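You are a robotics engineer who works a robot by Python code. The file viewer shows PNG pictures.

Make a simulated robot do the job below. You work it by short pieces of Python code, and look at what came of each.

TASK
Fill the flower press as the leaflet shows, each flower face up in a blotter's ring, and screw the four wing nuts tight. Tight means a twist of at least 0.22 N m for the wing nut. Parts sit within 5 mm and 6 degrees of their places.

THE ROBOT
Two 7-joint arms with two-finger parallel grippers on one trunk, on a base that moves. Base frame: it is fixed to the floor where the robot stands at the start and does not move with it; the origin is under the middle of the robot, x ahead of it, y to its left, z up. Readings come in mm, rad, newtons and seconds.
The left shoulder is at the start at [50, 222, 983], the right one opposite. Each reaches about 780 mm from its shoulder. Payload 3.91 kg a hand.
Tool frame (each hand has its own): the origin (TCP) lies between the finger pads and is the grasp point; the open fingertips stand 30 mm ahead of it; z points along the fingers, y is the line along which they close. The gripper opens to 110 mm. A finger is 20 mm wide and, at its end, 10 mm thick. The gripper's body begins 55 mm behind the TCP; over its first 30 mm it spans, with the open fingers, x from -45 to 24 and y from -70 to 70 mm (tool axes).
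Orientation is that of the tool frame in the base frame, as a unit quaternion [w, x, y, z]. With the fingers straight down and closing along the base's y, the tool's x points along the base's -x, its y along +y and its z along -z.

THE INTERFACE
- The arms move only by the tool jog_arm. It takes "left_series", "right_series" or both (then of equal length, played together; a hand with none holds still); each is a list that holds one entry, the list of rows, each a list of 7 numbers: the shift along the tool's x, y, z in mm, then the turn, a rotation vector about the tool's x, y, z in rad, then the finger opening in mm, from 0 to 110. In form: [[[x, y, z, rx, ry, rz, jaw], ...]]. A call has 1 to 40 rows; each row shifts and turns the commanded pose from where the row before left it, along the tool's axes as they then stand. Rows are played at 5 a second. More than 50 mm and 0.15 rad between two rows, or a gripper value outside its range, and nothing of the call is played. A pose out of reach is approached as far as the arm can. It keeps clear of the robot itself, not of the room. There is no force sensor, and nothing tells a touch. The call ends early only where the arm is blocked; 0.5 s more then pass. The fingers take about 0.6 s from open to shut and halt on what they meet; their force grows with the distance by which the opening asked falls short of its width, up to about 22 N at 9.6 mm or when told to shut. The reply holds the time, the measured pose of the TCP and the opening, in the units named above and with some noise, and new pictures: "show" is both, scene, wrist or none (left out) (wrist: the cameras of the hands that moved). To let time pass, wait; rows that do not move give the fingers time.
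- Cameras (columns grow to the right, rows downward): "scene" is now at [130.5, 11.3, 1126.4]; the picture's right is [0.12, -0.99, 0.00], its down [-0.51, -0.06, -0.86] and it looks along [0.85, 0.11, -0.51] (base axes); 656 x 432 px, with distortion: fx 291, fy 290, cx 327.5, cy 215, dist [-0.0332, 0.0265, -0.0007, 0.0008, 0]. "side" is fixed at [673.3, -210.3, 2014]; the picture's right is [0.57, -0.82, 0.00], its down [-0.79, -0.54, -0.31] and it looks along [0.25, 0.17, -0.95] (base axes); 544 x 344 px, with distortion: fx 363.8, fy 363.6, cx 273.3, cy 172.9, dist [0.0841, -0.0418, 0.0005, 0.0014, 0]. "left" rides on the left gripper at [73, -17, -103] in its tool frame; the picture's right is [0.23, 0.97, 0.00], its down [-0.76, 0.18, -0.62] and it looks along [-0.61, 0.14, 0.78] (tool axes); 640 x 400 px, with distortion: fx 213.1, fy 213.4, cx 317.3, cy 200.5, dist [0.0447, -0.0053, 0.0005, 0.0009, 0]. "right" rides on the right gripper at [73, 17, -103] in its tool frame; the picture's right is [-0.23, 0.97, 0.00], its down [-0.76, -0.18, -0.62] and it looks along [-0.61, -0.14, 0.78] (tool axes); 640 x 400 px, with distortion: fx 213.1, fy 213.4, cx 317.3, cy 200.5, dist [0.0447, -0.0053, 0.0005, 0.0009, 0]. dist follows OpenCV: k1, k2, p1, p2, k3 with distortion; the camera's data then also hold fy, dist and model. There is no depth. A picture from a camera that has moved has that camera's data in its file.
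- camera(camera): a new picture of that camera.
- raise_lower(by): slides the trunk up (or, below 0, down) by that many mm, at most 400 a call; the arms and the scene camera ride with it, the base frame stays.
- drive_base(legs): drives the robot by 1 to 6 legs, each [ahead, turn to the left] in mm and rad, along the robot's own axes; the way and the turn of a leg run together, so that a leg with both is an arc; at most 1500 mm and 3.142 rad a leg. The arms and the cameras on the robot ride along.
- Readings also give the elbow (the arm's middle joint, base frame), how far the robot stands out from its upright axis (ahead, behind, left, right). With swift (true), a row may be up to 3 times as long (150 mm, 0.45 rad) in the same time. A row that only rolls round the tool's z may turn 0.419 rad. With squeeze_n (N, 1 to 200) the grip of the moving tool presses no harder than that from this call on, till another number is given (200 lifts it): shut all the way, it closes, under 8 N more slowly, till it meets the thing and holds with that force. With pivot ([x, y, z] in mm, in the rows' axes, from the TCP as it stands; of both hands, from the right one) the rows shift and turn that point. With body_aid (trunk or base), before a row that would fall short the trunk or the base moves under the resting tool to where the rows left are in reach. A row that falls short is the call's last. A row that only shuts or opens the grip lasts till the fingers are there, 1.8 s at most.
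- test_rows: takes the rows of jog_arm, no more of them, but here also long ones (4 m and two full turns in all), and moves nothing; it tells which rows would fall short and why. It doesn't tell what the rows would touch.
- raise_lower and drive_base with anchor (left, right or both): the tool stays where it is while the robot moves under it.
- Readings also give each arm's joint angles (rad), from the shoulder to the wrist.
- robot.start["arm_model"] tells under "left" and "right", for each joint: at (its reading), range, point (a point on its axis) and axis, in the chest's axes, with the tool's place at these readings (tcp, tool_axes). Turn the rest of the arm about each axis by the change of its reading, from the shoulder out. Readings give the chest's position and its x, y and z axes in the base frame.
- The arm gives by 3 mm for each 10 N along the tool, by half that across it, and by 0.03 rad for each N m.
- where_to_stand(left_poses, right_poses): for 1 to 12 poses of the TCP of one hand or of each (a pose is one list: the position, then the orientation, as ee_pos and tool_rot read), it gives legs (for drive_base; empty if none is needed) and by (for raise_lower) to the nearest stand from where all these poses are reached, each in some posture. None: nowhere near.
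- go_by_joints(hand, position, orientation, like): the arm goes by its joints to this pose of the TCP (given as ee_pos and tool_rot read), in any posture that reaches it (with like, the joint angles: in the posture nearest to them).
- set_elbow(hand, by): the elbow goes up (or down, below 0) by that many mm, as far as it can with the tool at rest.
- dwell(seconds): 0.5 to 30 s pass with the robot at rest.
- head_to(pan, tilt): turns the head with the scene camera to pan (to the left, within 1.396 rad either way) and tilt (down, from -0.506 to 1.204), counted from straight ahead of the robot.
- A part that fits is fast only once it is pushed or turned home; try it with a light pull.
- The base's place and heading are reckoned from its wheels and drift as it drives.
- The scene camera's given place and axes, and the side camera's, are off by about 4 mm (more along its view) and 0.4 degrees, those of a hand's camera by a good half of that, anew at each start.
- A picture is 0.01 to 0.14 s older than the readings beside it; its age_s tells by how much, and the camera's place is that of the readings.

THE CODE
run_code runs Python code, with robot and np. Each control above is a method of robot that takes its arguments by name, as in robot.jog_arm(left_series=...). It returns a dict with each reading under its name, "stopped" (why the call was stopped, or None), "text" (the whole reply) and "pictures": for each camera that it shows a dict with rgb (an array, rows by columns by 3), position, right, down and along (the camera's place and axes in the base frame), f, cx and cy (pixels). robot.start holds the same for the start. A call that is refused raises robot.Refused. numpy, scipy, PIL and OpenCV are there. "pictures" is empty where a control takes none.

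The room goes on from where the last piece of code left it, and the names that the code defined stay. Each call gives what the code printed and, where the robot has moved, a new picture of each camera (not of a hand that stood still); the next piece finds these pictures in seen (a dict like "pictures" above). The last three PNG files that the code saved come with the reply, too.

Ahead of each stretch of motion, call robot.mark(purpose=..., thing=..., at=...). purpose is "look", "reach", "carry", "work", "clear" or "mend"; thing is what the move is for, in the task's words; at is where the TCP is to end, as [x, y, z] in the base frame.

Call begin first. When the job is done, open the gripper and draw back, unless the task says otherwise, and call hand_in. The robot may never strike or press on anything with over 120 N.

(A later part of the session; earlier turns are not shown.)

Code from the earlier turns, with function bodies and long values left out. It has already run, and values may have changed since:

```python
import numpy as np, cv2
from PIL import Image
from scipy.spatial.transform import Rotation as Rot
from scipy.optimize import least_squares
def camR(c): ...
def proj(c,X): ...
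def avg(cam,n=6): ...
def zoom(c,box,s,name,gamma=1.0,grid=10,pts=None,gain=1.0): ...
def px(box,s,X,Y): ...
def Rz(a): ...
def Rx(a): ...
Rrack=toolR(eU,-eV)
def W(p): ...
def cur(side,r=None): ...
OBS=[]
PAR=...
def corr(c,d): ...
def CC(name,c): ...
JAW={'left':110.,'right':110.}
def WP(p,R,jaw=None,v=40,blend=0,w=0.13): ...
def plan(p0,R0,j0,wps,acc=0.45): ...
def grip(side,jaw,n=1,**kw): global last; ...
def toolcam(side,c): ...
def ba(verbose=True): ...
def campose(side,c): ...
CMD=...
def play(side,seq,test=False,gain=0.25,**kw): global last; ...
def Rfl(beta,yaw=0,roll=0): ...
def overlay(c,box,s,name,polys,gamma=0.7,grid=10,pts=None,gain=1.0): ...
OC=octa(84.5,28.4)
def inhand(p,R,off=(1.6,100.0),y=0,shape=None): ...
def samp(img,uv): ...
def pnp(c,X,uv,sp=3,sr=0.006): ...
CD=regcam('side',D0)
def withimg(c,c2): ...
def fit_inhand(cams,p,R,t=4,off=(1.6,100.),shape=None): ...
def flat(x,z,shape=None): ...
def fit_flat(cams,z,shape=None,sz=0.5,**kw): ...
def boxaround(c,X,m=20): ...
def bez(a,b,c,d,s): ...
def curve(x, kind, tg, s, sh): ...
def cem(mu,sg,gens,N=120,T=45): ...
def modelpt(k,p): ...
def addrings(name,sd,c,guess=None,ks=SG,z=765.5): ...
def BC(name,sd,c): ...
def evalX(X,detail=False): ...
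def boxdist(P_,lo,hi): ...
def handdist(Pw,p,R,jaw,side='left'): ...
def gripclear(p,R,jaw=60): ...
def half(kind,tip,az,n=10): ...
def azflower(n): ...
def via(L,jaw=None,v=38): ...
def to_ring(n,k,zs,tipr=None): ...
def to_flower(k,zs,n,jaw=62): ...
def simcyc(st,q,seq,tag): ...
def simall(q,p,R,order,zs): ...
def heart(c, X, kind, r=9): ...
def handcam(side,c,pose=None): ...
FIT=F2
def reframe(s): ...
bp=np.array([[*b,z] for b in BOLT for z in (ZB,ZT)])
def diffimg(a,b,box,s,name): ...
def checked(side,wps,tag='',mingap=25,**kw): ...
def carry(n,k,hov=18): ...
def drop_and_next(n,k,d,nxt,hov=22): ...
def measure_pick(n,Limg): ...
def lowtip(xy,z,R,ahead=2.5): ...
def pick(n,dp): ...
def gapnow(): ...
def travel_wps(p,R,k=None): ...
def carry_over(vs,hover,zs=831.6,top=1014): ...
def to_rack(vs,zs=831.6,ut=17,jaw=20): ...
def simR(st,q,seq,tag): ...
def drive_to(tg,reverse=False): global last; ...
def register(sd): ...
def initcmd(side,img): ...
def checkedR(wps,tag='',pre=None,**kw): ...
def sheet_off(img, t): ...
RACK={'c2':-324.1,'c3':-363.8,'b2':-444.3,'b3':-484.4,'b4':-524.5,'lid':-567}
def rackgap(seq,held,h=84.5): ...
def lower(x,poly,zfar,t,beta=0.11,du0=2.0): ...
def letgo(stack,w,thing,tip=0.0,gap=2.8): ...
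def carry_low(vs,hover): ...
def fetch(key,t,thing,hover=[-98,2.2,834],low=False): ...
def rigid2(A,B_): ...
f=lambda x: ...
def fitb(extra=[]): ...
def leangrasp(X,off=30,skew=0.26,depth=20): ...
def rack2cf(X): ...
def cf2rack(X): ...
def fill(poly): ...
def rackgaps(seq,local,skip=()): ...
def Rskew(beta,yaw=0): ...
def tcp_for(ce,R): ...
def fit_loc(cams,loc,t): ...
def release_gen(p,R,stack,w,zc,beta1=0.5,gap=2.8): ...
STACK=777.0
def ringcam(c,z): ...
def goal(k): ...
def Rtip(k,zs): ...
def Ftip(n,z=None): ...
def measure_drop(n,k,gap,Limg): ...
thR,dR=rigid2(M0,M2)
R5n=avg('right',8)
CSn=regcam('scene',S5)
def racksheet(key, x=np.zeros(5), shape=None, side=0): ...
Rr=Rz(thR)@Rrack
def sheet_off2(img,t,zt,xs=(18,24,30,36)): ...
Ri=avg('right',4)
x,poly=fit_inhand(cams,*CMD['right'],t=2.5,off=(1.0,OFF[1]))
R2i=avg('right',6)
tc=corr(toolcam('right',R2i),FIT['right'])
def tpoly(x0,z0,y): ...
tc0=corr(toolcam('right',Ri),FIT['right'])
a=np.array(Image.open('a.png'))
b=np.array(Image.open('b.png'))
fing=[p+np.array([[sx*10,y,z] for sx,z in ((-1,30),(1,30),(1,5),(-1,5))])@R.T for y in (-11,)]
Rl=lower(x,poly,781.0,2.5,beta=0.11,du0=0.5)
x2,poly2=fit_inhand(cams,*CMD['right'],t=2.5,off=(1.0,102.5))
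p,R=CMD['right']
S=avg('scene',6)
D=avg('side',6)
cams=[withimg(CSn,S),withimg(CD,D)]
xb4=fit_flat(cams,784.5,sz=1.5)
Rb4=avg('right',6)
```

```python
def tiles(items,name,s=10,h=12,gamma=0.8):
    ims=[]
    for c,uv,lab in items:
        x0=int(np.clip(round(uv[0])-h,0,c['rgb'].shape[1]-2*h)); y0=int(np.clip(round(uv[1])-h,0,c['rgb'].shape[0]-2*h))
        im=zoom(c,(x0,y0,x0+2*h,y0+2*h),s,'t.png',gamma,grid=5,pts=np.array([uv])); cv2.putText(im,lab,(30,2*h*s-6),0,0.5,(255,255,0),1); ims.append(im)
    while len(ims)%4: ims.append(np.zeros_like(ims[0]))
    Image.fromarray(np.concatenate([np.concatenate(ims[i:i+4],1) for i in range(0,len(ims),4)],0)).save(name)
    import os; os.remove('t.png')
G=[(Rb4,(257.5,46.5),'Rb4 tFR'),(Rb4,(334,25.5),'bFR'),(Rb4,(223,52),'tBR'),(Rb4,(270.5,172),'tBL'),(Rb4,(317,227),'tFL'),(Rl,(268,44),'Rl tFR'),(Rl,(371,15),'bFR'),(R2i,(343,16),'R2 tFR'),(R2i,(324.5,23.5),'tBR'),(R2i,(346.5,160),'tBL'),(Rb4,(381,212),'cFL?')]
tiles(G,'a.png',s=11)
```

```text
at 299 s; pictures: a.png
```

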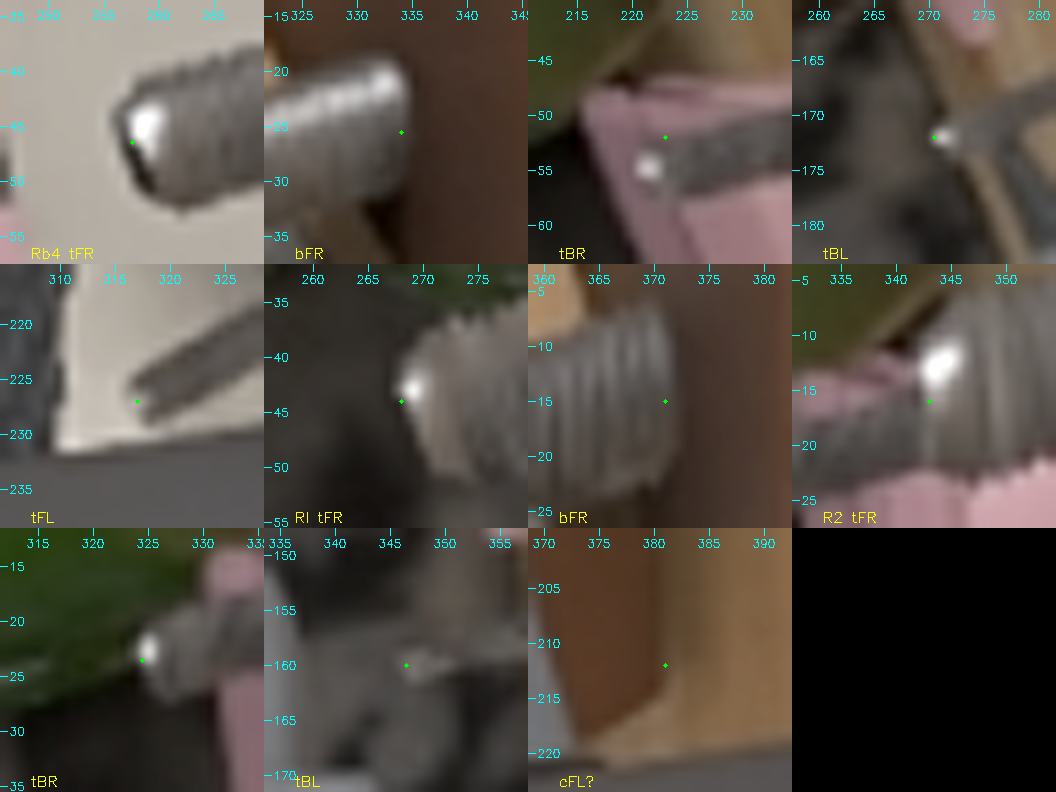

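```python
def addpx(cn,sd,c,d,sig=0.6):
    for k,uv in d.items(): OBS.append((cn,sd,c,k,np.array(uv,float),sig))
addpx('right',5,Rb4,dict(tFR=(257.2,46.4),bFR=(333,26),tBR=(220.7,55),tBL=(270.5,172),tFL=(317,227.2)))
addpx('right',5,Rl,dict(tFR=(268,44.3),bFR=(370,15)))
addpx('right',5,R2i,dict(tFR=(342.5,14.5),tBR=(324.5,23.5),tBL=(346.5,160)))
print(PAR['right'],PAR['left'],PAR['scene'])
import time; t0=time.time(); F2=ba(); print(time.time()-t0)
```

```text
(array([0., 0., 0., 0., 0., 0.]), [2.3, 2.3, 3, 0.004, 0.004, 0.004]) (array([0., 0., 0., 0., 0., 0.]), [2.3, 2.3, 3, 0.004, 0.004, 0.004]) (array([0., 0., 0., 0., 0., 0.]), [4, 4, 6, 0.007, 0.007, 0.007])
scene [1.2121, 0.4304, 0.8342, 0.0067, -0.0012, 0.0041] +- [1.652, 1.7, 1.297, 0.002, 0.002, 0.002]
side [-1.0341, -2.0911, 1.5951, -0.0002, -0.0017, 0.0044] +- [3.263, 3.442, 2.201, 0.003, 0.003, 0.004]
left [-0.3094, 1.046, -1.1901, -0.0076, 0.002, -0.0021] +- [0.303, 0.434, 0.691, 0.002, 0.001, 0.002]
right [-2.1044, 1.2232, -0.1921, 0.0031, -0.0008, -0.0029] +- [0.308, 0.441, 0.701, 0.002, 0.001, 0.001]
st0 [684.4826, -17.5834, 0.2806] +- [1.949, 1.347, 0.004]
st1 [685.0992, -21.1858, 0.2802] +- [0.66, 0.584, 0.002]
press [73.8291, 88.2863, 760.2242, 809.7703] +- [0.155, 0.221, 0.482, 0.415]
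sheet [116.2792, 832.6164, 84.5184, 28.5922] +- [0.971, 0.696, 0.325, 0.333]
sv [-284.9382, -324.4105, -363.9219, -404.2286, -444.0965, -484.0758, -524.278] +- [0.796, 0.745, 0.774, 1.053, 0.908, 0.997, 1.185]
sl [-0.0087, 0.0023, -0.0016, 0.0018, 0.0007, -0.0016, 0.0048] +- [0.007, 0.006, 0.005, 0.01, 0.005, 0.004, 0.008]
syaw [-0.0001] +- [0.004]
fing [9.5657, 29.7871, 0.8051] +- [0.162, 0.442, 0.209]
Fy3 [306.451, 545.1045, 755.2745] +- [1.424, 1.104, 1.482]
Fy4 [307.0474, 464.4038, 756.2161] +- [1.094, 1.015, 0.931]
Fp3 [299.8535, 391.5985, 756.0135] +- [1.166, 1.041, 1.277]
Fp4 [303.6725, 307.1676, 755.9463] +- [1.125, 1.04, 1.306]
Fp1 [386.1552, 473.9623, 756.2287] +- [1.146, 1.15, 0.988]
Fp2 [382.4133, 395.2824, 756.255] +- [1.061, 1.086, 1.041]
Fy2 [385.2828, 305.3344, 756.2075] +- [1.027, 1.058, 1.143]
Fy1 [390.8377, 554.8494, 754.2674] +- [1.595, 1.379, 2.003]
Nn1 [256.201, 549.3039, 755.3959] +- [1.325, 1.041, 1.344]
Nn2 [197.2069, 541.2303, 755.3608] +- [1.314, 1.048, 1.438]
Nn3 [185.3142, 448.2613, 756.0282] +- [1.197, 1.119, 1.86]
Nn4 [230.9061, 339.1481, 754.7891] +- [1.25, 1.257, 2.93]
st1b [685.6243, -22.8228, 0.28] +- [1.25, 1.047, 0.003]
st2 [691.5032, -33.7844, 0.2509] +- [1.179, 0.985, 0.003]
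Mbr [436.6462, 261.7161, 743.7646] +- [1.224, 1.178, 1.43]
st3 [681.0504, -17.4935, 0.2832] +- [1.31, 0.98, 0.003]
st4 [688.8014, -35.5318, 0.2491] +- [1.483, 1.167, 0.003]
st5 [675.3083, -22.1269, 0.2785] +- [0.782, 0.631, 0.002]
scene 0 rms 0.54 []; side 0 rms 0.49 [('cBR', [-0.1, 2.5])]; scene 1 rms 0.46 []; right 1 rms 0.75 []; left 1 rms 0.94 [('cFL', [-2.5, 0.7])]; right 1 rms 1.02 [('bFR', [2.6, 1.6]), ('cFR', [-2.2, -0.4])]; right tool rms 1.39 [(('f', 1, 1, 110), [-3.0, -0.3])]; right tool rms 1.42 [(('f', 1, 1, 23.8), [0.1, 2.6])]; right 1 rms 2.17 [('s10', [-0.2, 3.1])]; scene 1b rms 0.26 []; left 1 rms 0.37 []; left 1b rms 0.27 []; left 2 rms 0.38 []; scene 2 rms 0.55 []; left tool rms 0.46 []; left 2 rms 0.21 []; left tool rms 0.5 []; scene 3 rms 0.57 []; right 3 rms 0.41 []; scene 4 rms 1.02 []; left 4 rms 0.18 []; scene 5 rms 0.72 []; right 5 rms 2.07 [('cFR', [-6.5, -3.1])]; left 5 rms 0.22 []; right 5 rms 1.34 [('bFR', [-1.0, -3.6])]; right 5 rms 1.43 []; right 5 rms 0.62 []; 
44.347365856170654
at 299 s; pictures: none, as the robot has not moved
```

```python
def toolfromcam(side,c,mnt=None):
    t=corr(toolcam(side,c),FIT[side] if mnt is None else mnt); Rt=camR(c).T@camR(t); U_,_,Vt=np.linalg.svd(Rt); Rt=U_@Vt
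    return c['position']-Rt@t['position'],Rt
for nm,im in (('Rb4',Rb4),('R2i',R2i),('Rl',Rl),('R5n',R5n)):
    g=[o for o in OBS if o[2] is im and not (im is R5n and o[3]=='cFR')]
    c0=CC('right',im); X=np.array([modelpt(o[3],FIT) for o in g]); uv=np.array([o[4] for o in g])
    c1=pnp(c0,X,uv,sp=6,sr=0.006)
    p0_,R0_=campose('right',im); p1_,R1_=toolfromcam('right',c1)
    print(nm,'cam shift cf',(c1['position']-c0['position']).round(1),'tcp shift',(p1_-p0_).round(1),'rot',(Rot.from_matrix(R1_@R0_.T).as_rotvec()*1000).round(1),'res',(proj(c1,X)-uv).round(1).tolist())
print(Rb4['f'],Rb4['fy'],Rb4['cx'],Rb4['cy'],Rb4['dist'])
```

```text
Rb4 cam shift cf [-1.5 -3.2 -1.2] tcp shift [-2.  -2.8 -1.6] rot [-2.6  2.6  5.2] res [[1.1, 0.6], [-1.1, -1.3], [0.2, -0.2], [0.2, 0.4], [-0.5, 0.3]]
R2i cam shift cf [-0. -2. -3.] tcp shift [ 0.1 -2.3 -2.9] rot [ 3.2  0.4 -2.5] res [[0.0, 0.0], [0.1, -0.1], [-0.2, 0.0]]
Rl cam shift cf [ 2.3 -1.6 -3.1] tcp shift [ 2.4 -1.6 -3.7] rot [-9.2 -0.1 -0.1] res [[0.1, 0.4], [-0.1, -0.4]]
R5n cam shift cf [-0.8 -1.7 -1.1] tcp shift [-0.8 -1.5 -0.9] rot [ 2.5 -1.1  0.1] res [[0.0, -0.1], [0.1, 0.2], [-0.2, -0.3], [0.3, 0.6], [-0.0, -0.3], [-0.3, 0.0]]
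213.1 213.4 317.3 200.5 [ 0.04 -0.01  0.    0.    0.  ]
at 299 s; pictures: none, as the robot has not moved
```

```python
B4TOP=784.3
DEP=18
pg=rack2cf([31.7+DEP-30,-363.9,831.6]); print(pg)
robot.mark(purpose='reach',thing='last card in the rack',at=[float(v) for v in W(pg)])
wps=[WP([-135,-20,835],Rfl(0.3),blend=25),WP([-110,-205,838],Rx(0.35)@Rrack,20,blend=40),WP(pg-Rr[:,2]*62,Rr,20,blend=25),WP(pg,Rr,20,v=15)]
checkedR(wps,'c3')
Ri=avg('right',6); print(sheet_off2(Ri,4,30-DEP))
overlay(handcam('right',Ri),(240,0,460,240),4,'a.png',[racksheet('c3',side=2),racksheet('c3',side=-2)])
```

```text
[  22.82 -350.69  831.6 ]
c3     rows 21 err 0.0 margin 0.50 dq 0.11 wrist r 216 [ 0.71  0.77 -1.52  1.29 -1.17 -0.92 -0.67] [-353. -460. 1019.]
right t 303.9 stop None p [  23.1 -349.9  831.9] z [ 1.   -0.04  0.  ] y [-0.04 -1.   -0.  ] open 19.5 q [ 0.7   0.77 -1.5   1.3  -1.18 -0.92 -0.68] elb [-354. -461. 1019.]
   rows 21 err [0.3 0.8 0.3] [ 1.4 -0.2 -1.1] mrad chest z 1190.2
[-0.3 -0.1 -0.3 -0.3]
at 304 s; pictures: scene, right, side, a.png
```

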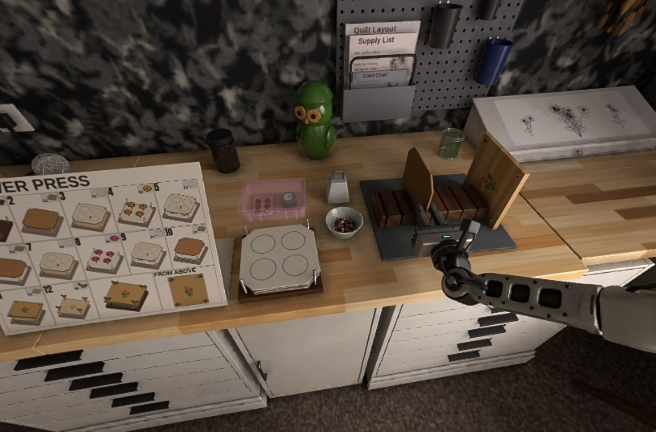

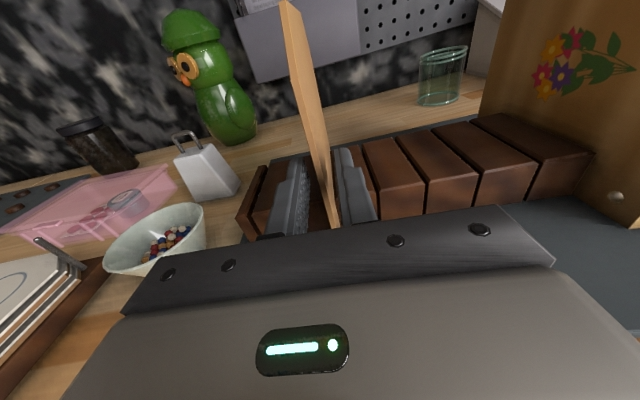

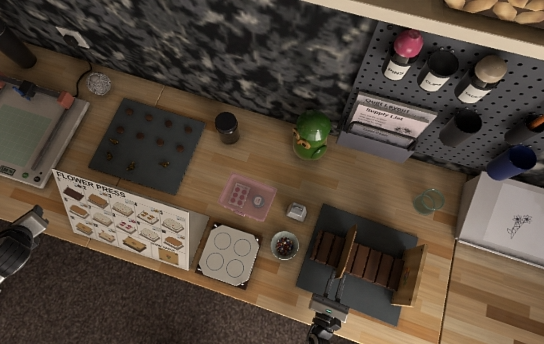

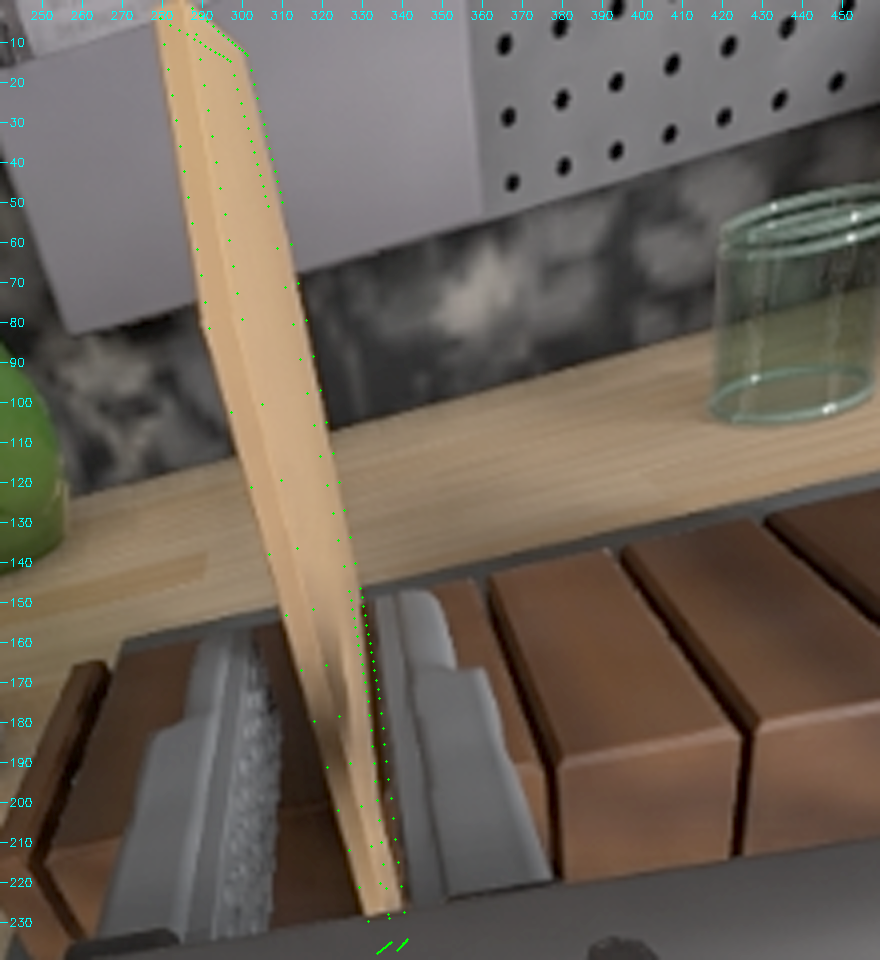

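```python
Rc3rack=Ri; Pc3rack=CMD['right']
grip('right',0,squeeze_n=200); RACK.pop('c3')
p,R=CMD['right']
robot.mark(purpose='carry',thing='last card to the press',at=[float(v) for v in W(np.array([-96,0,805.]))])
checkedR([WP(p-Rr[:,2]*50+[0,0,62],Rr,v=20)],'pull')
Ri=avg('right',4); S=avg('scene',4); p,R=CMD['right']
OFF=(0,30-DEP+84.5)
overlay(withimg(CSn,S),(370,110,510,260),5,'a.png',[inhand(p,R,OFF,-2)])
```

```text
right t 304.5 stop None p [  22.3 -349.8  830.8] z [ 1.   -0.04  0.  ] y [-0.04 -1.   -0.  ] open 2.9 q [ 0.7   0.77 -1.5   1.3  -1.18 -0.92 -0.68] elb [-355. -460. 1016.]
pull   rows 5 err 0.0 margin 0.80 dq 0.11 wrist r 437 [ 0.69  1.   -1.48  1.72 -1.04 -0.99 -0.89] [-391. -506. 1054.]
right t 305.9 stop None p [ -29.3 -346.3  892.9] z [ 1.   -0.04  0.  ] y [-0.04 -1.   -0.  ] open 2.9 q [ 0.7   1.   -1.5   1.72 -1.04 -1.   -0.89] elb [-391. -507. 1058.]
   rows 5 err [-2.2  2.1 -0.8] [ 1.4 -0.2 -1.1] mrad chest z 1191.2
at 306 s; pictures: scene, right, side, a.png
```

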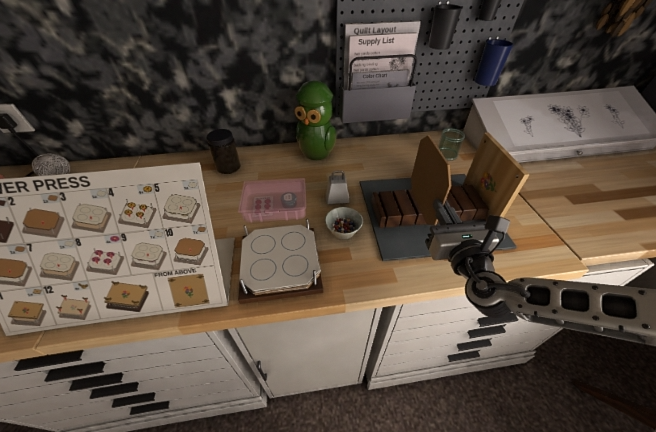

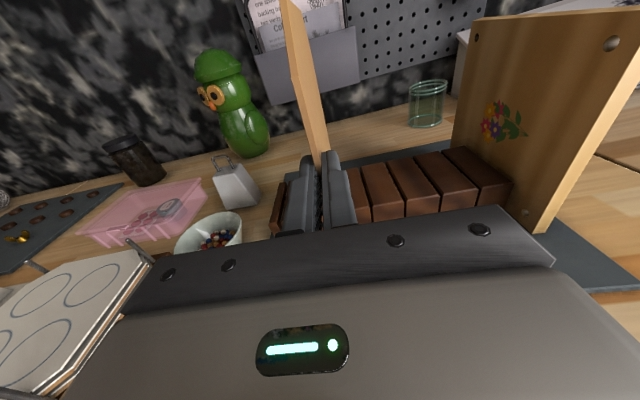

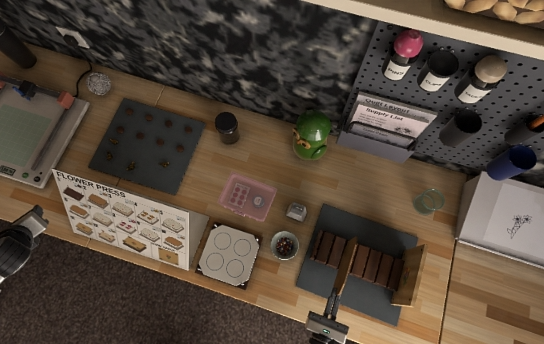

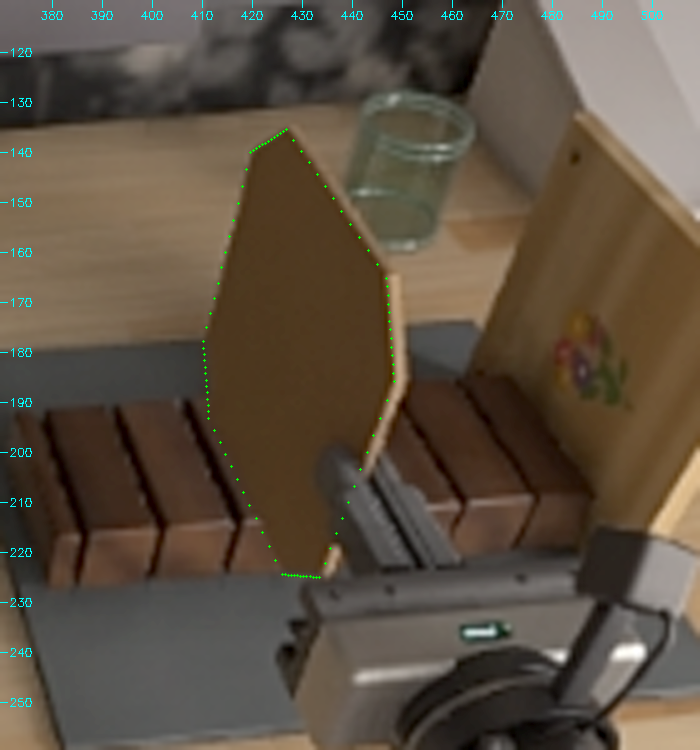

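```python
Rc3pull=Ri; Pc3pull=CMD['right']
hover=[-97,1.0,836]
wps=[WP([-48,-290,905],Rx(0.2)@Rr,blend=30),WP([-92,-35,885],Rx(1.45)@Rrack,blend=30),WP(hover,Rfl(0.03),v=25)]
checkedR(wps,'carry')
S=avg('scene',6);D=avg('side',6); cams=[withimg(CSn,S),withimg(CD,D)]
x,poly=fit_inhand(cams,*CMD['right'],t=4,off=(1.0,OFF[1]))
overlay(cams[0],boxaround(CSn,np.r_[bp,poly],10),7,'a.png',[poly],pts=bp)
Rc3h=avg('right',6); Pc3h=CMD['right']
```

```text
carry  rows 16 err 0.0 margin 0.46 dq 0.10 wrist r 246 [ 0.39  0.06 -1.42  1.35 -1.2  -1.27  0.2 ] [-376. -263.  916.]
right t 309.7 stop None p [-99.5   1.5 835.4] z [ 1.    0.   -0.04] y [-0.03 -0.   -1.  ] open 2.9 q [ 0.39  0.06 -1.42  1.36 -1.19 -1.28  0.19] elb [-376. -265.  914.]
   rows 16 err [-2.5  0.5 -0.6] [-1.2  4.5  0.9] mrad chest z 1190.8
scene du,dv [-1.1  -3.17] yaw deg -0.1 size -0.71 dz -0.03 med px 0.08 centre [ -2.2   -3.01 834.81]
side du,dv [ 1.34 -3.3 ] yaw deg 0.41 size -0.65 dz -0.01 med px 0.09 centre [  0.23  -3.14 834.84]
all du,dv [ 1.25 -2.82] yaw deg 0.06 size -0.29 dz -2.73 med px 0.09 centre [  0.15  -2.66 832.11]
at 310 s; pictures: scene, right, side, a.png
```

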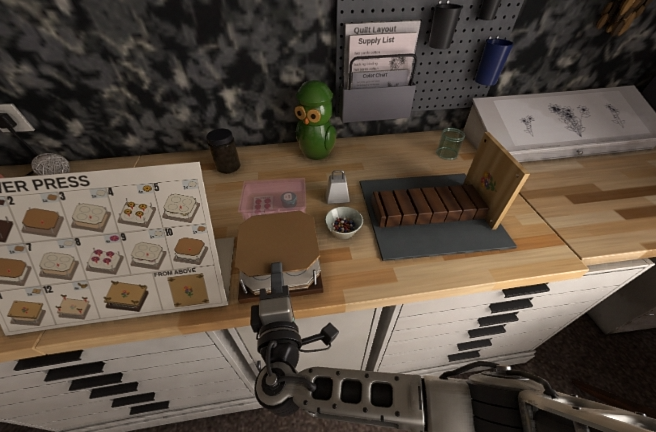

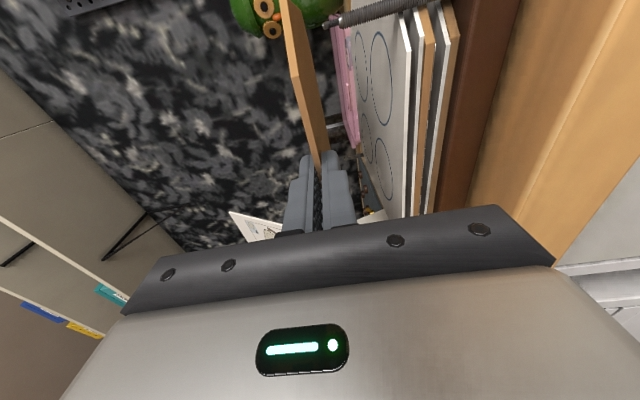

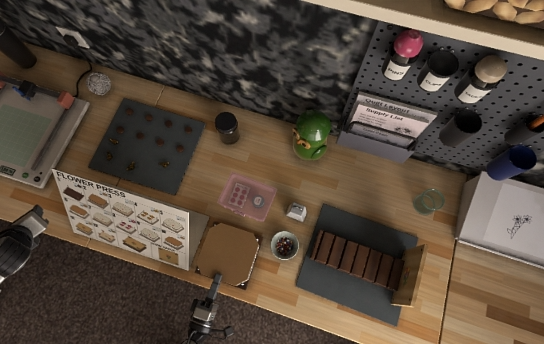

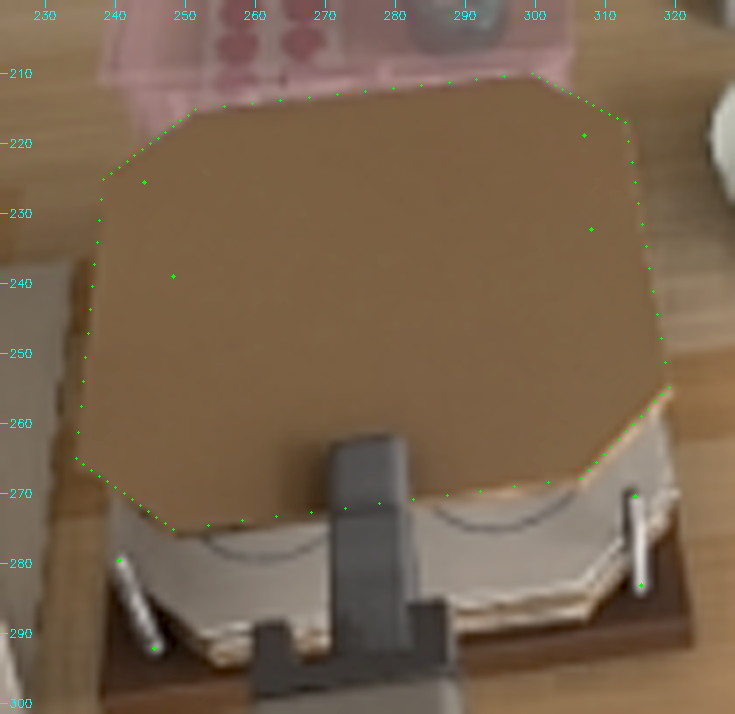

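```python
g=[o for o in OBS if o[2] is Rb4]; c1=pnp(CC('right',Rb4),np.array([modelpt(o[3],FIT) for o in g]),np.array([o[4] for o in g]),sp=6,sr=0.006)
zz=np.arange(755,790,0.5)
pr=np.mean([samp(c1['rgb'],proj(c1,np.c_[np.full(len(zz),-84.3),np.full(len(zz),v),zz])) for v in (-48,-45,-42)],0)
print([(z,int(a[0]),int(a[2])) for z,a in zip(zz.tolist(),pr)])
```

```text
[(755.0, 60, 27), (755.5, 53, 22), (756.0, 49, 21), (756.5, 46, 20), (757.0, 44, 18), (757.5, 43, 15), (758.0, 49, 17), (758.5, 70, 33), (759.0, 98, 55), (759.5, 114, 66), (760.0, 116, 65), (760.5, 115, 63), (761.0, 113, 65), (761.5, 117, 75), (762.0, 140, 106), (762.5, 170, 144), (763.0, 180, 160), (763.5, 173, 157), (764.0, 139, 126), (764.5, 100, 89), (765.0, 78, 68), (765.5, 73, 64), (766.0, 73, 64), (766.5, 73, 62), (767.0, 72, 58), (767.5, 73, 52), (768.0, 84, 52), (768.5, 111, 66), (769.0, 133, 76), (769.5, 142, 76), (770.0, 144, 73), (770.5, 145, 73), (771.0, 147, 74), (771.5, 148, 77), (772.0, 136, 72), (772.5, 114, 59), (773.0, 104, 61), (773.5, 132, 100), (774.0, 177, 155), (774.5, 184, 167), (775.0, 170, 156), (775.5, 130, 118), (776.0, 91, 81), (776.5, 67, 58), (777.0, 64, 55), (777.5, 62, 52), (778.0, 79, 67), (778.5, 139, 125), (779.0, 191, 174), (779.5, 221, 202), (780.0, 220, 201), (780.5, 202, 182), (781.0, 179, 160), (781.5, 169, 151), (782.0, 168, 149), (782.5, 169, 150), (783.0, 168, 150), (783.5, 168, 150), (784.0, 168, 149), (784.5, 168, 150), (785.0, 169, 150), (785.5, 168, 150), (786.0, 167, 149), (786.5, 166, 148), (787.0, 166, 147), (787.5, 164, 146), (788.0, 163, 145), (788.5, 162, 144), (789.0, 162, 145), (789.5, 153, 140)]
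at 310 s; pictures: none, as the robot has not moved
```

```python
Rl2=lower(x,poly,784.0,4,beta=0.12,du0=1.0); Pl2=CMD['right']
S=avg('scene',6);D=avg('side',6); cams=[withimg(CSn,S),withimg(CD,D)]
x2,poly2=fit_inhand(cams,*CMD['right'],t=4,off=(1.0,OFF[1]))
overlay(cams[0],boxaround(CSn,np.r_[bp,poly2],10),7,'a.png',[poly2],pts=bp)
```

```text
place at -96.8 4.2 808.0
lower  rows 3 err 0.0 margin 0.43 dq 0.03 wrist r 247 [ 0.38  0.03 -1.41  1.29 -1.14 -1.23  0.2 ] [-379. -255.  915.]
right t 310.6 stop None p [-98.4   2.8 806.6] z [ 0.99 -0.   -0.12] y [-0.12 -0.   -0.99] open 2.9 q [ 0.37  0.04 -1.4   1.3  -1.14 -1.23  0.2 ] elb [-380. -256.  915.]
   rows 3 err [-1.6 -1.4 -1.4] [-1.4 -0.6  0.4] mrad chest z 1190.8
scene du,dv [ 0.63 -4.  ] yaw deg -0.36 size -0.42 dz -0.01 med px 0.15 centre [ -0.34  -1.11 798.24]
side du,dv [ 1.19 -3.4 ] yaw deg 0.07 size -0.45 dz -0.01 med px 0.09 centre [  0.23  -0.51 798.25]
all du,dv [ 1.18 -3.67] yaw deg -0.2 size -0.35 dz -0.68 med px 0.15 centre [  0.21  -0.78 797.58]
at 311 s; pictures: scene, right, side, c.png, a.png
```

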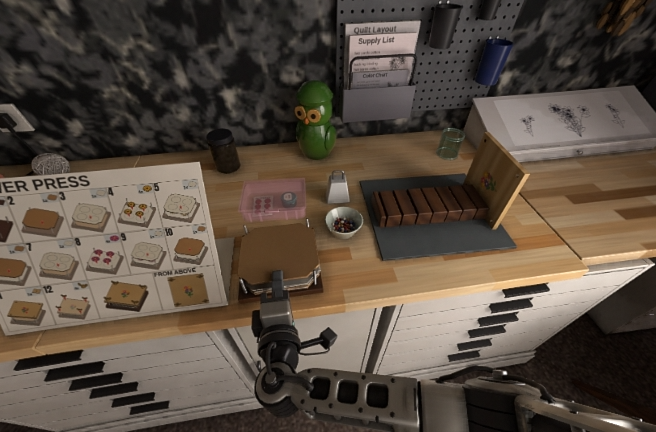

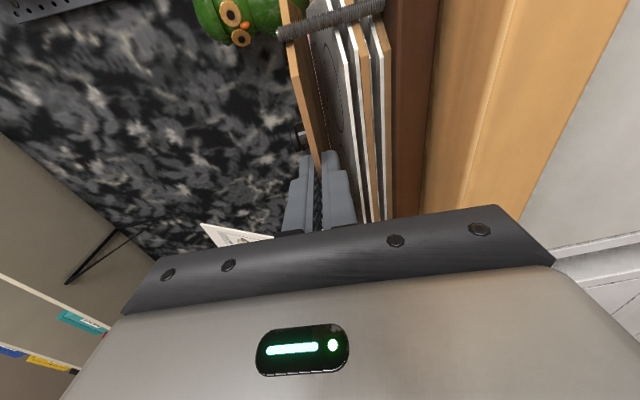

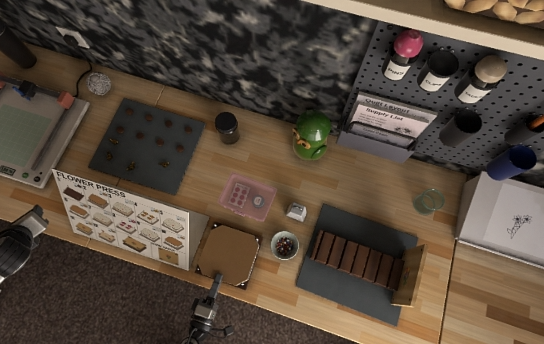

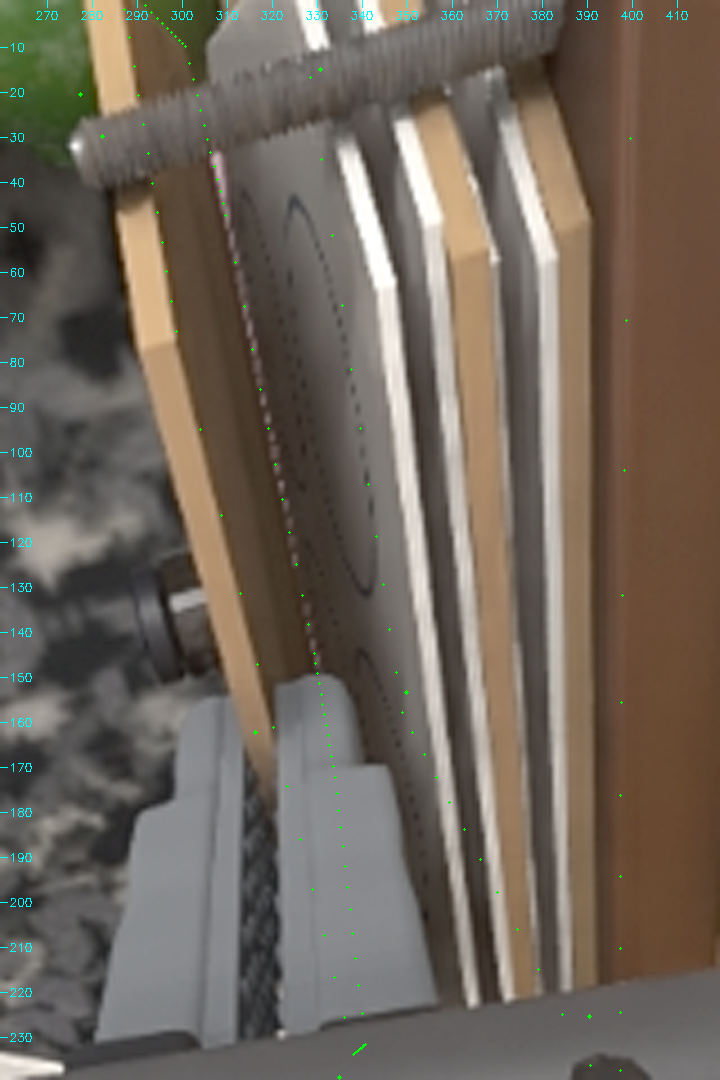

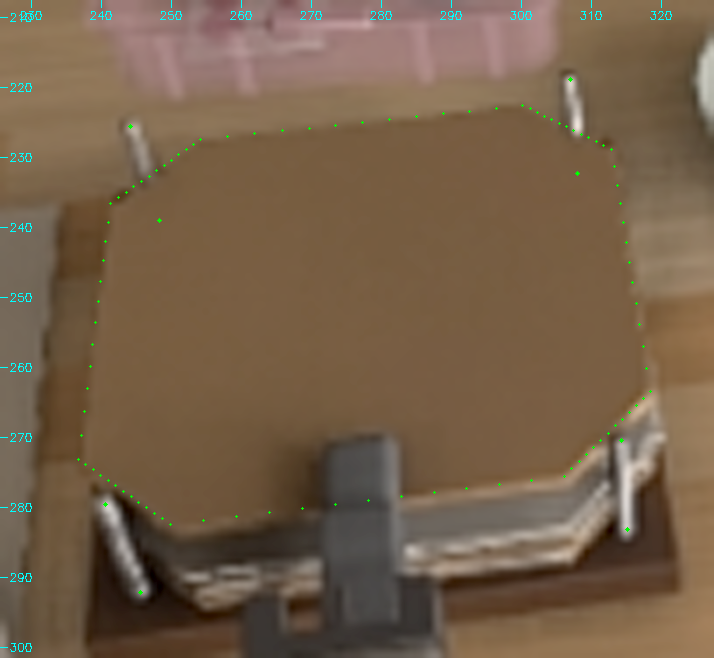

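```python
p,R=CMD['right']
robot.mark(purpose='clear',thing='last card',at=[float(v) for v in W(p+[-25,0,10])])
play('right',release_gen(p,R,783.5,18,13.5),gain=0.15)
S6=avg('scene',10);D6=avg('side',10); cams=[withimg(CSn,S6),withimg(CD,D6)]
xc3=fit_flat(cams,785,sz=1.0)
overlay(cams[0],boxaround(CSn,bp,12),7,'a.png',[flat(xc3,785)],pts=bp)
Rc3=avg('right',8); Pc3=CMD['right']
zoom(Rc3pull,(440,0,640,240),5,'b.png',0.7); zoom(S6,(455,120,540,240),9,'c.png',0.7)
```

```text
right t 313.5 stop None p [-119.4    3.8  820.2] z [ 0.88  0.   -0.47] y [-0.47  0.   -0.88] open 17.8 q [ 0.34  0.07 -1.28  1.6  -0.69 -1.31 -0.22] elb [-387. -269.  913.]
   rows 10 err [ 2.3 -0.2 -0.2] [ 2.9 -4.6  1.7] mrad chest z 1190.5
scene u,v [ 1.27 -0.67] yaw deg -0.7 size -0.1 z 785.02 med px 0.22
side u,v [-0.37  0.12] yaw deg 0.19 size -0.09 z 784.99 med px 0.11
all u,v [-0.29 -0.5 ] yaw deg -0.23 size -0.33 z 786.84 med px 0.21
at 313 s; pictures: scene, right, side, a.png, b.png, c.png
```

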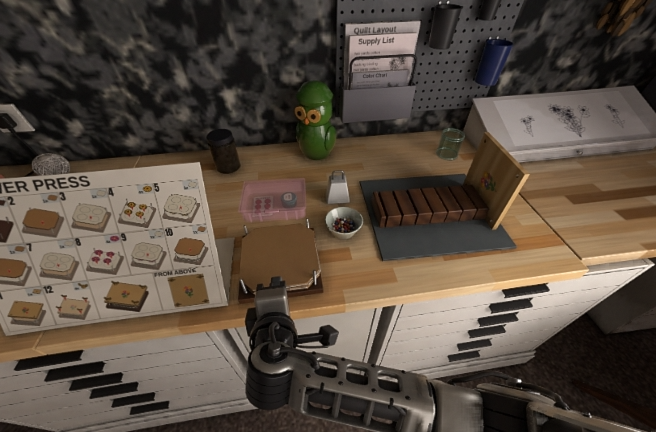

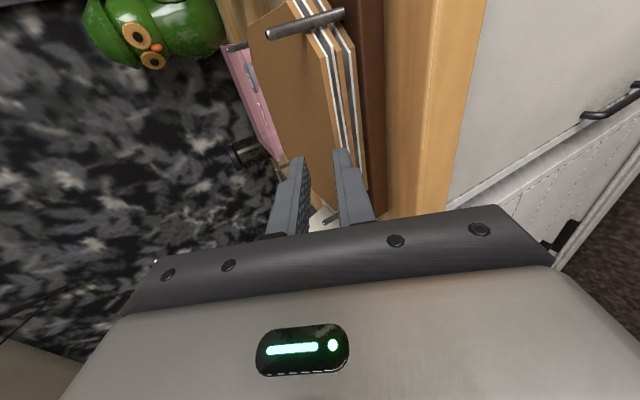

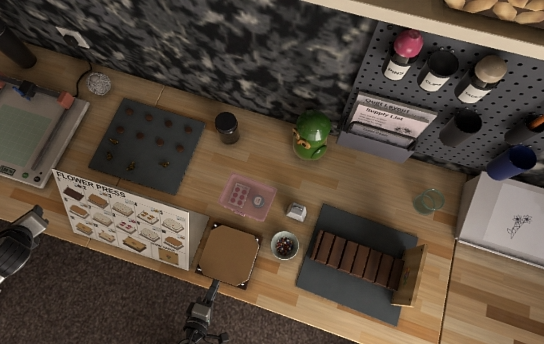

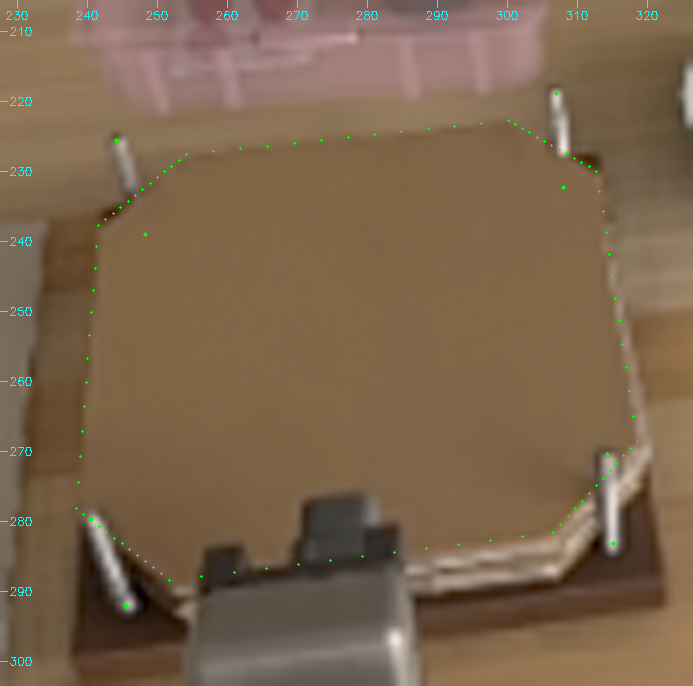

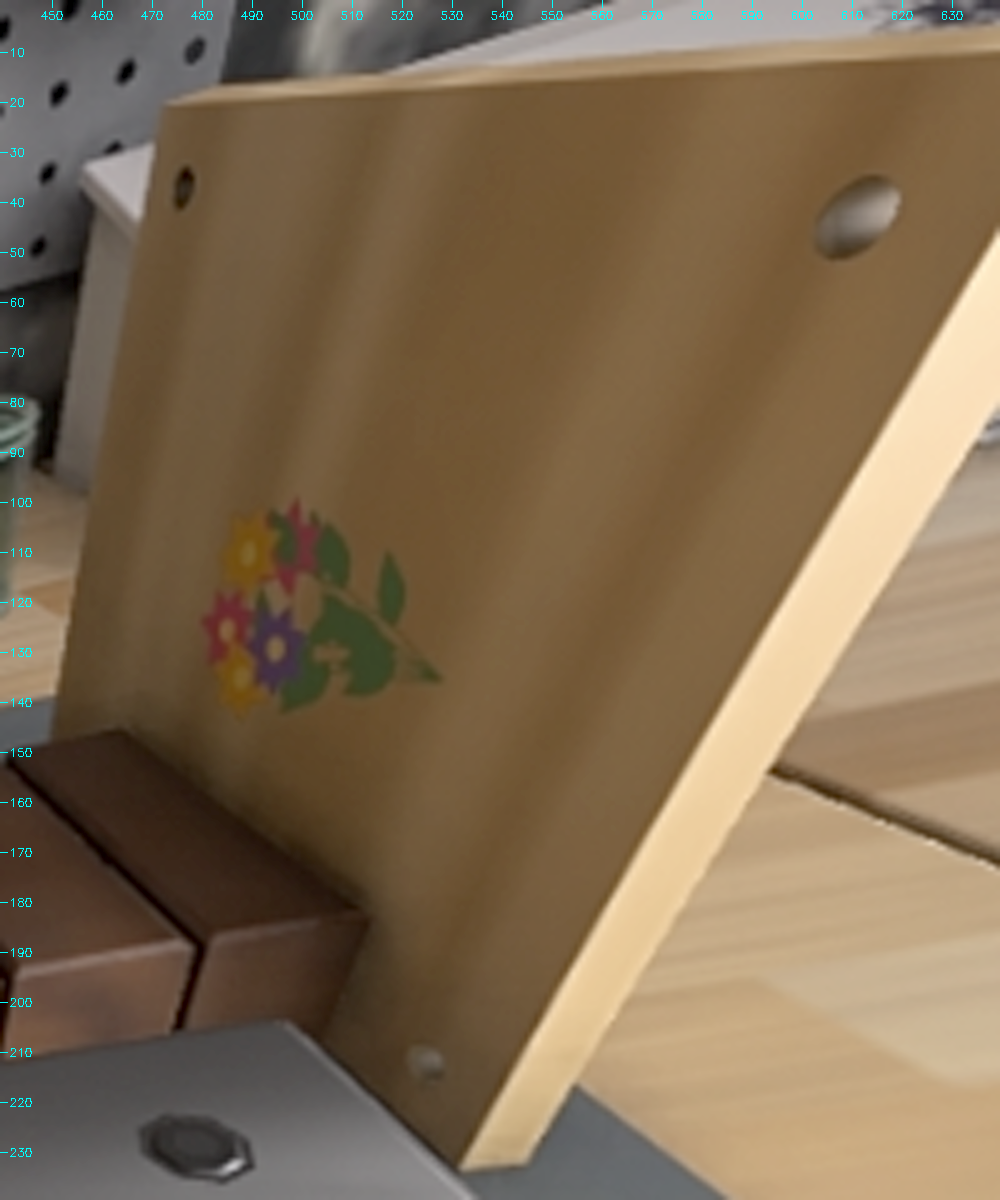

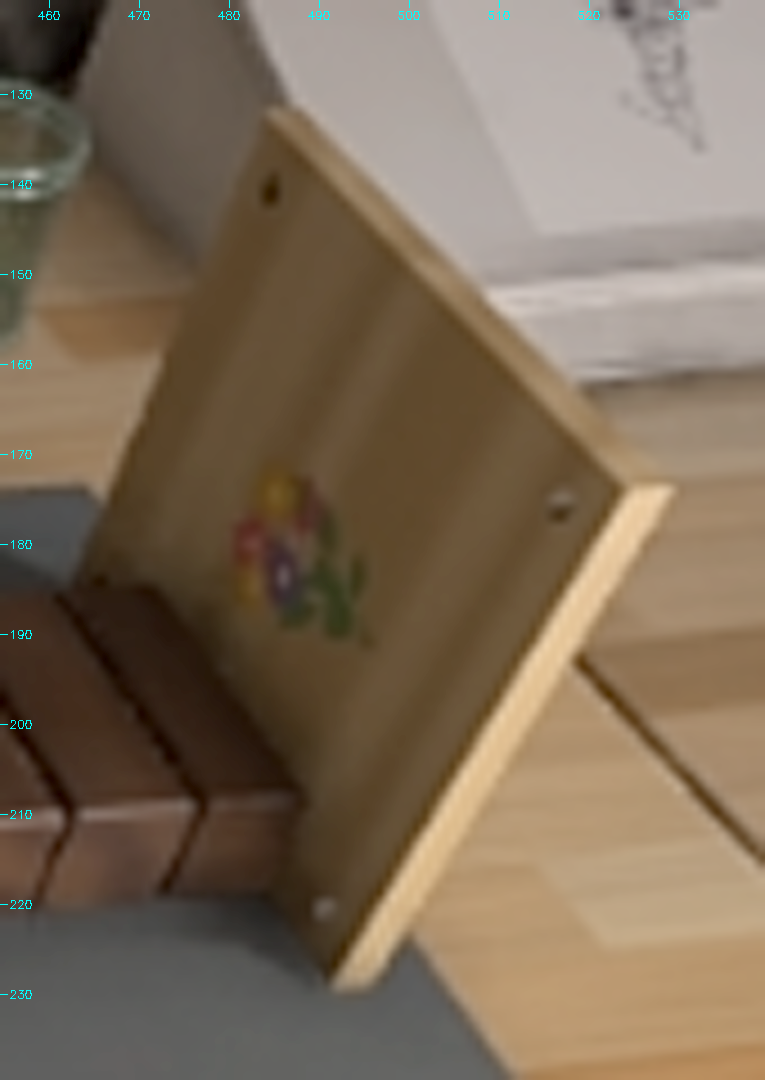

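```python
def lidpt(k,x):
    u,v,z,yaw,lean,h,t,s=x
    a={'f':-1,'b':1}[k[1]]; b={'t':1,'b':-1}[k[2]]
    L={'c':[a*h,t/2,b*h],'d':[a*h,-t/2,b*h],'h':[a*s,t/2,b*s]}[k[0]]
    return np.array([u,v,z])+Rz(yaw)@Rx(lean)@np.array(L)
LO=[(CC('right',Rc3pull),{k:px((440,0),5,*p_) for k,p_ in dict(cbt=(163,106),cfb=(460,1170),dfb=(528,1164),hbt=(184,188),hft=(858,217),hfb=(426,1062)).items()}),
    (withimg(CSn,S6),{k:px((455,120),9,*p_) for k,p_ in dict(cbt=(265,113),dbt=(293,106),cft=(627,485),dft=(674,486),cfb=(331,988),dfb=(370,987),hbt=(270,190),hft=(562,505),hfb=(324,909)).items()}),
    (CC('right',R5n),{k:px((300,0),4,*p_) for k,p_ in dict(hft=(1048,69),hbt=(692,66),cfb=(825,784),dfb=(873,780)).items()})]
x0=np.r_[rack2cf([116.2,-564.5,835]),thR,0,88.4,11,74]; sg=np.array([5,5,5,.02,.02,3,3,0.3]); sv=np.array([1.5,1.5,1.5,.003,.003,.003])
def res(y):
    x=x0+y[:8]*sg; o=[]
    for i,(c,d_) in enumerate(LO):
        cc=corr(c,y[8+6*i:14+6*i]*sv); o.append(((proj(cc,[lidpt(k,x) for k in d_])-np.array(list(d_.values())))/0.4).ravel())
    return np.r_[np.concatenate(o),y]
s=least_squares(res,np.zeros(8+6*len(LO))); LID=x0+s.x[:8]*sg; print(LID.round(3),np.abs(s.fun).max(),cf2rack(LID[:3]))
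cc=corr(LO[0][0],s.x[8:14]*sv); t_=np.linspace(0,2*np.pi,24,endpoint=False)
circ=lambda k,r: lidpt(k,LID)+np.c_[r*np.cos(t_),0*t_,r*np.sin(t_)]@Rz(LID[3]).T
overlay(cc,(590,20,635,65),18,'a.png',[circ('hft',4),circ('hft',5)],grid=5)
overlay(withimg(CD,D6),(375,230,440,320),10,'b.png',[[lidpt(k,LID) for k in ('cft','cbt','dbt','dft')],[lidpt(k,LID) for k in ('cft','cfb','cbb','cbt')]])
```

```text
[ 111.48 -554.31  836.78   -0.04   -0.     90.04   11.64   74.02] 2.2699595430479746 [ 116.88 -563.59  836.78]
at 313 s; pictures: a.png, b.png
```

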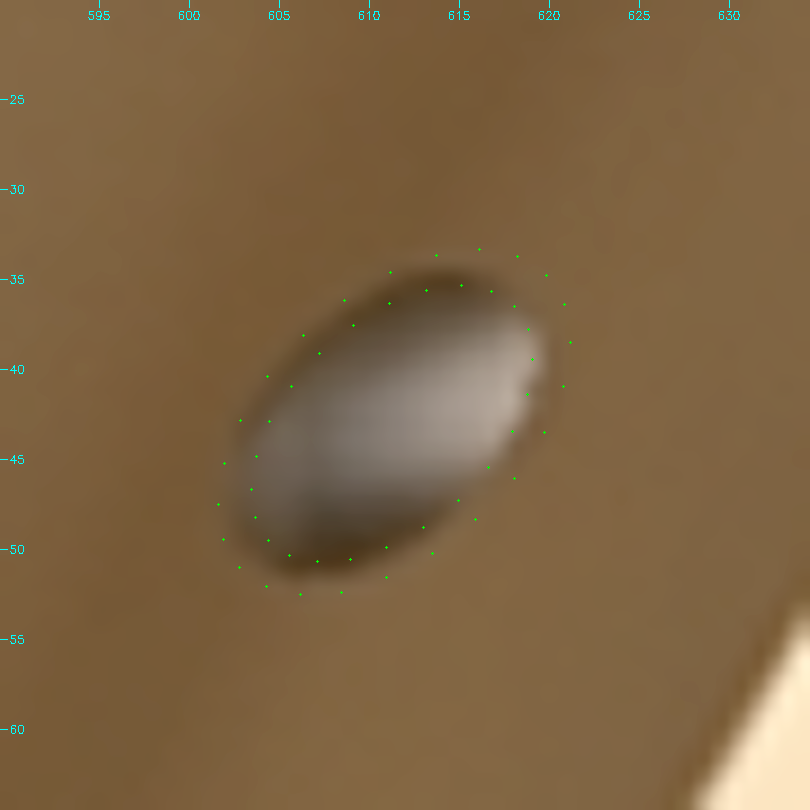

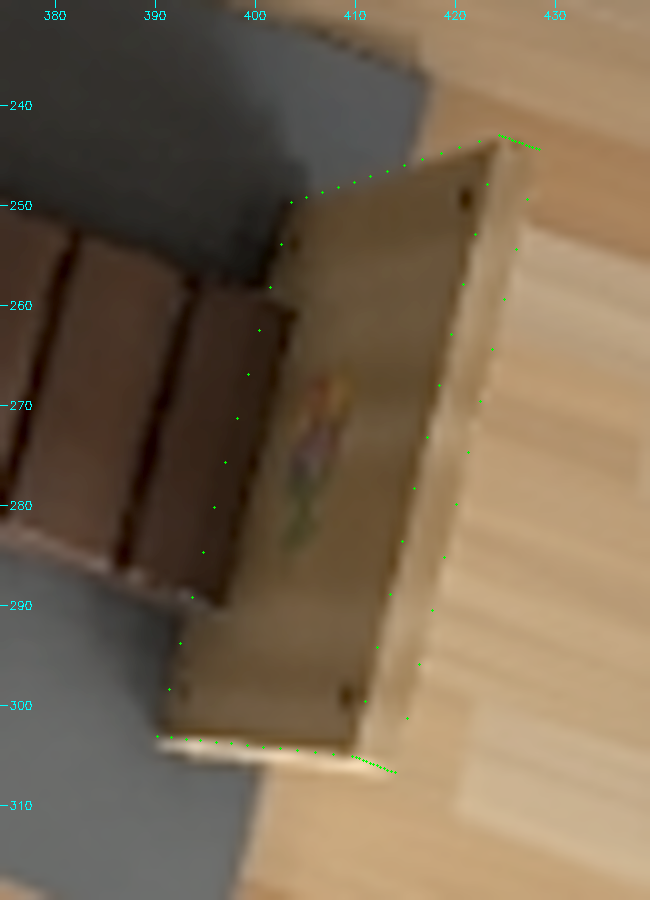

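```python
DEP=29; Rr=Rz(LID[3])@Rrack
pg=LID[:3]+Rr[:,2]*(-90+DEP-30)+[0,0,1.5]; print(pg)
robot.mark(purpose='reach',thing='lid in the rack',at=[float(v) for v in W(pg)])
wps=[WP([-135,-20,838],Rfl(0.3),blend=25),WP([-110,-260,840],Rx(0.35)@Rrack,30,blend=60),WP(pg-Rr[:,2]*68,Rr,30,blend=28),WP(pg,Rr,30,v=15)]
seq=plan(*CMD['right'],JAW['right'],wps)
lidpts=np.array([lidpt('cft',LID)*(1-a)+lidpt('cfb',LID)*a+[0,-b,0] for a in np.linspace(0,1,19) for b in (0,12)])
print([round(handdist(lidpts,p_,R_,j_,'right').min()) for p_,R_,j_ in seq])
checkedR(wps,'lid')
Ri=avg('right',6); Rlidrack=Ri
overlay(handcam('right',Ri),(240,0,460,240),4,'a.png',[[lidpt(k,LID) for k in ('cft','cbt','cbb','cfb')],[lidpt(k,LID) for k in ('dft','dbt','dbb','dfb')]])
tc=corr(toolcam('right',Ri),FIT['right']); ys=np.arange(-12,12,0.25)
for xx in (14,24,34):
    pr=samp(tc['rgb'],proj(tc,np.c_[np.full(len(ys),xx),ys,np.full(len(ys),30.-DEP)])).mean(1); on=ys[pr>0.85*pr.max()]; print(xx,on.min(),on.max())
```

```text
[  20.56 -550.49  838.28]
[499, 493, 474, 452, 431, 412, 393, 375, 355, 330, 302, 266, 228, 190, 153, 116, 82, 55, 45, 37, 26, 14, 9, 9, 9]
lid    rows 25 err 0.0 margin 0.49 dq 0.12 wrist r 215 [ 0.78  0.89 -1.61  0.8  -1.65 -0.82  0.13] [-362. -486. 1046.]
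right t 319.0 stop None p [  20.7 -551.3  838.4] z [ 1.   -0.04  0.  ] y [-0.04 -1.    0.  ] open 30.3 q [ 0.77  0.89 -1.59  0.8  -1.65 -0.82  0.13] elb [-361. -486. 1044.]
   rows 25 err [ 0.1 -0.8  0.1] [-0.5 -2.8 -2.7] mrad chest z 1190.0
14 -7.0 9.25
24 -6.75 9.0
34 -7.0 7.75
at 319 s; pictures: scene, right, side, a.png
```

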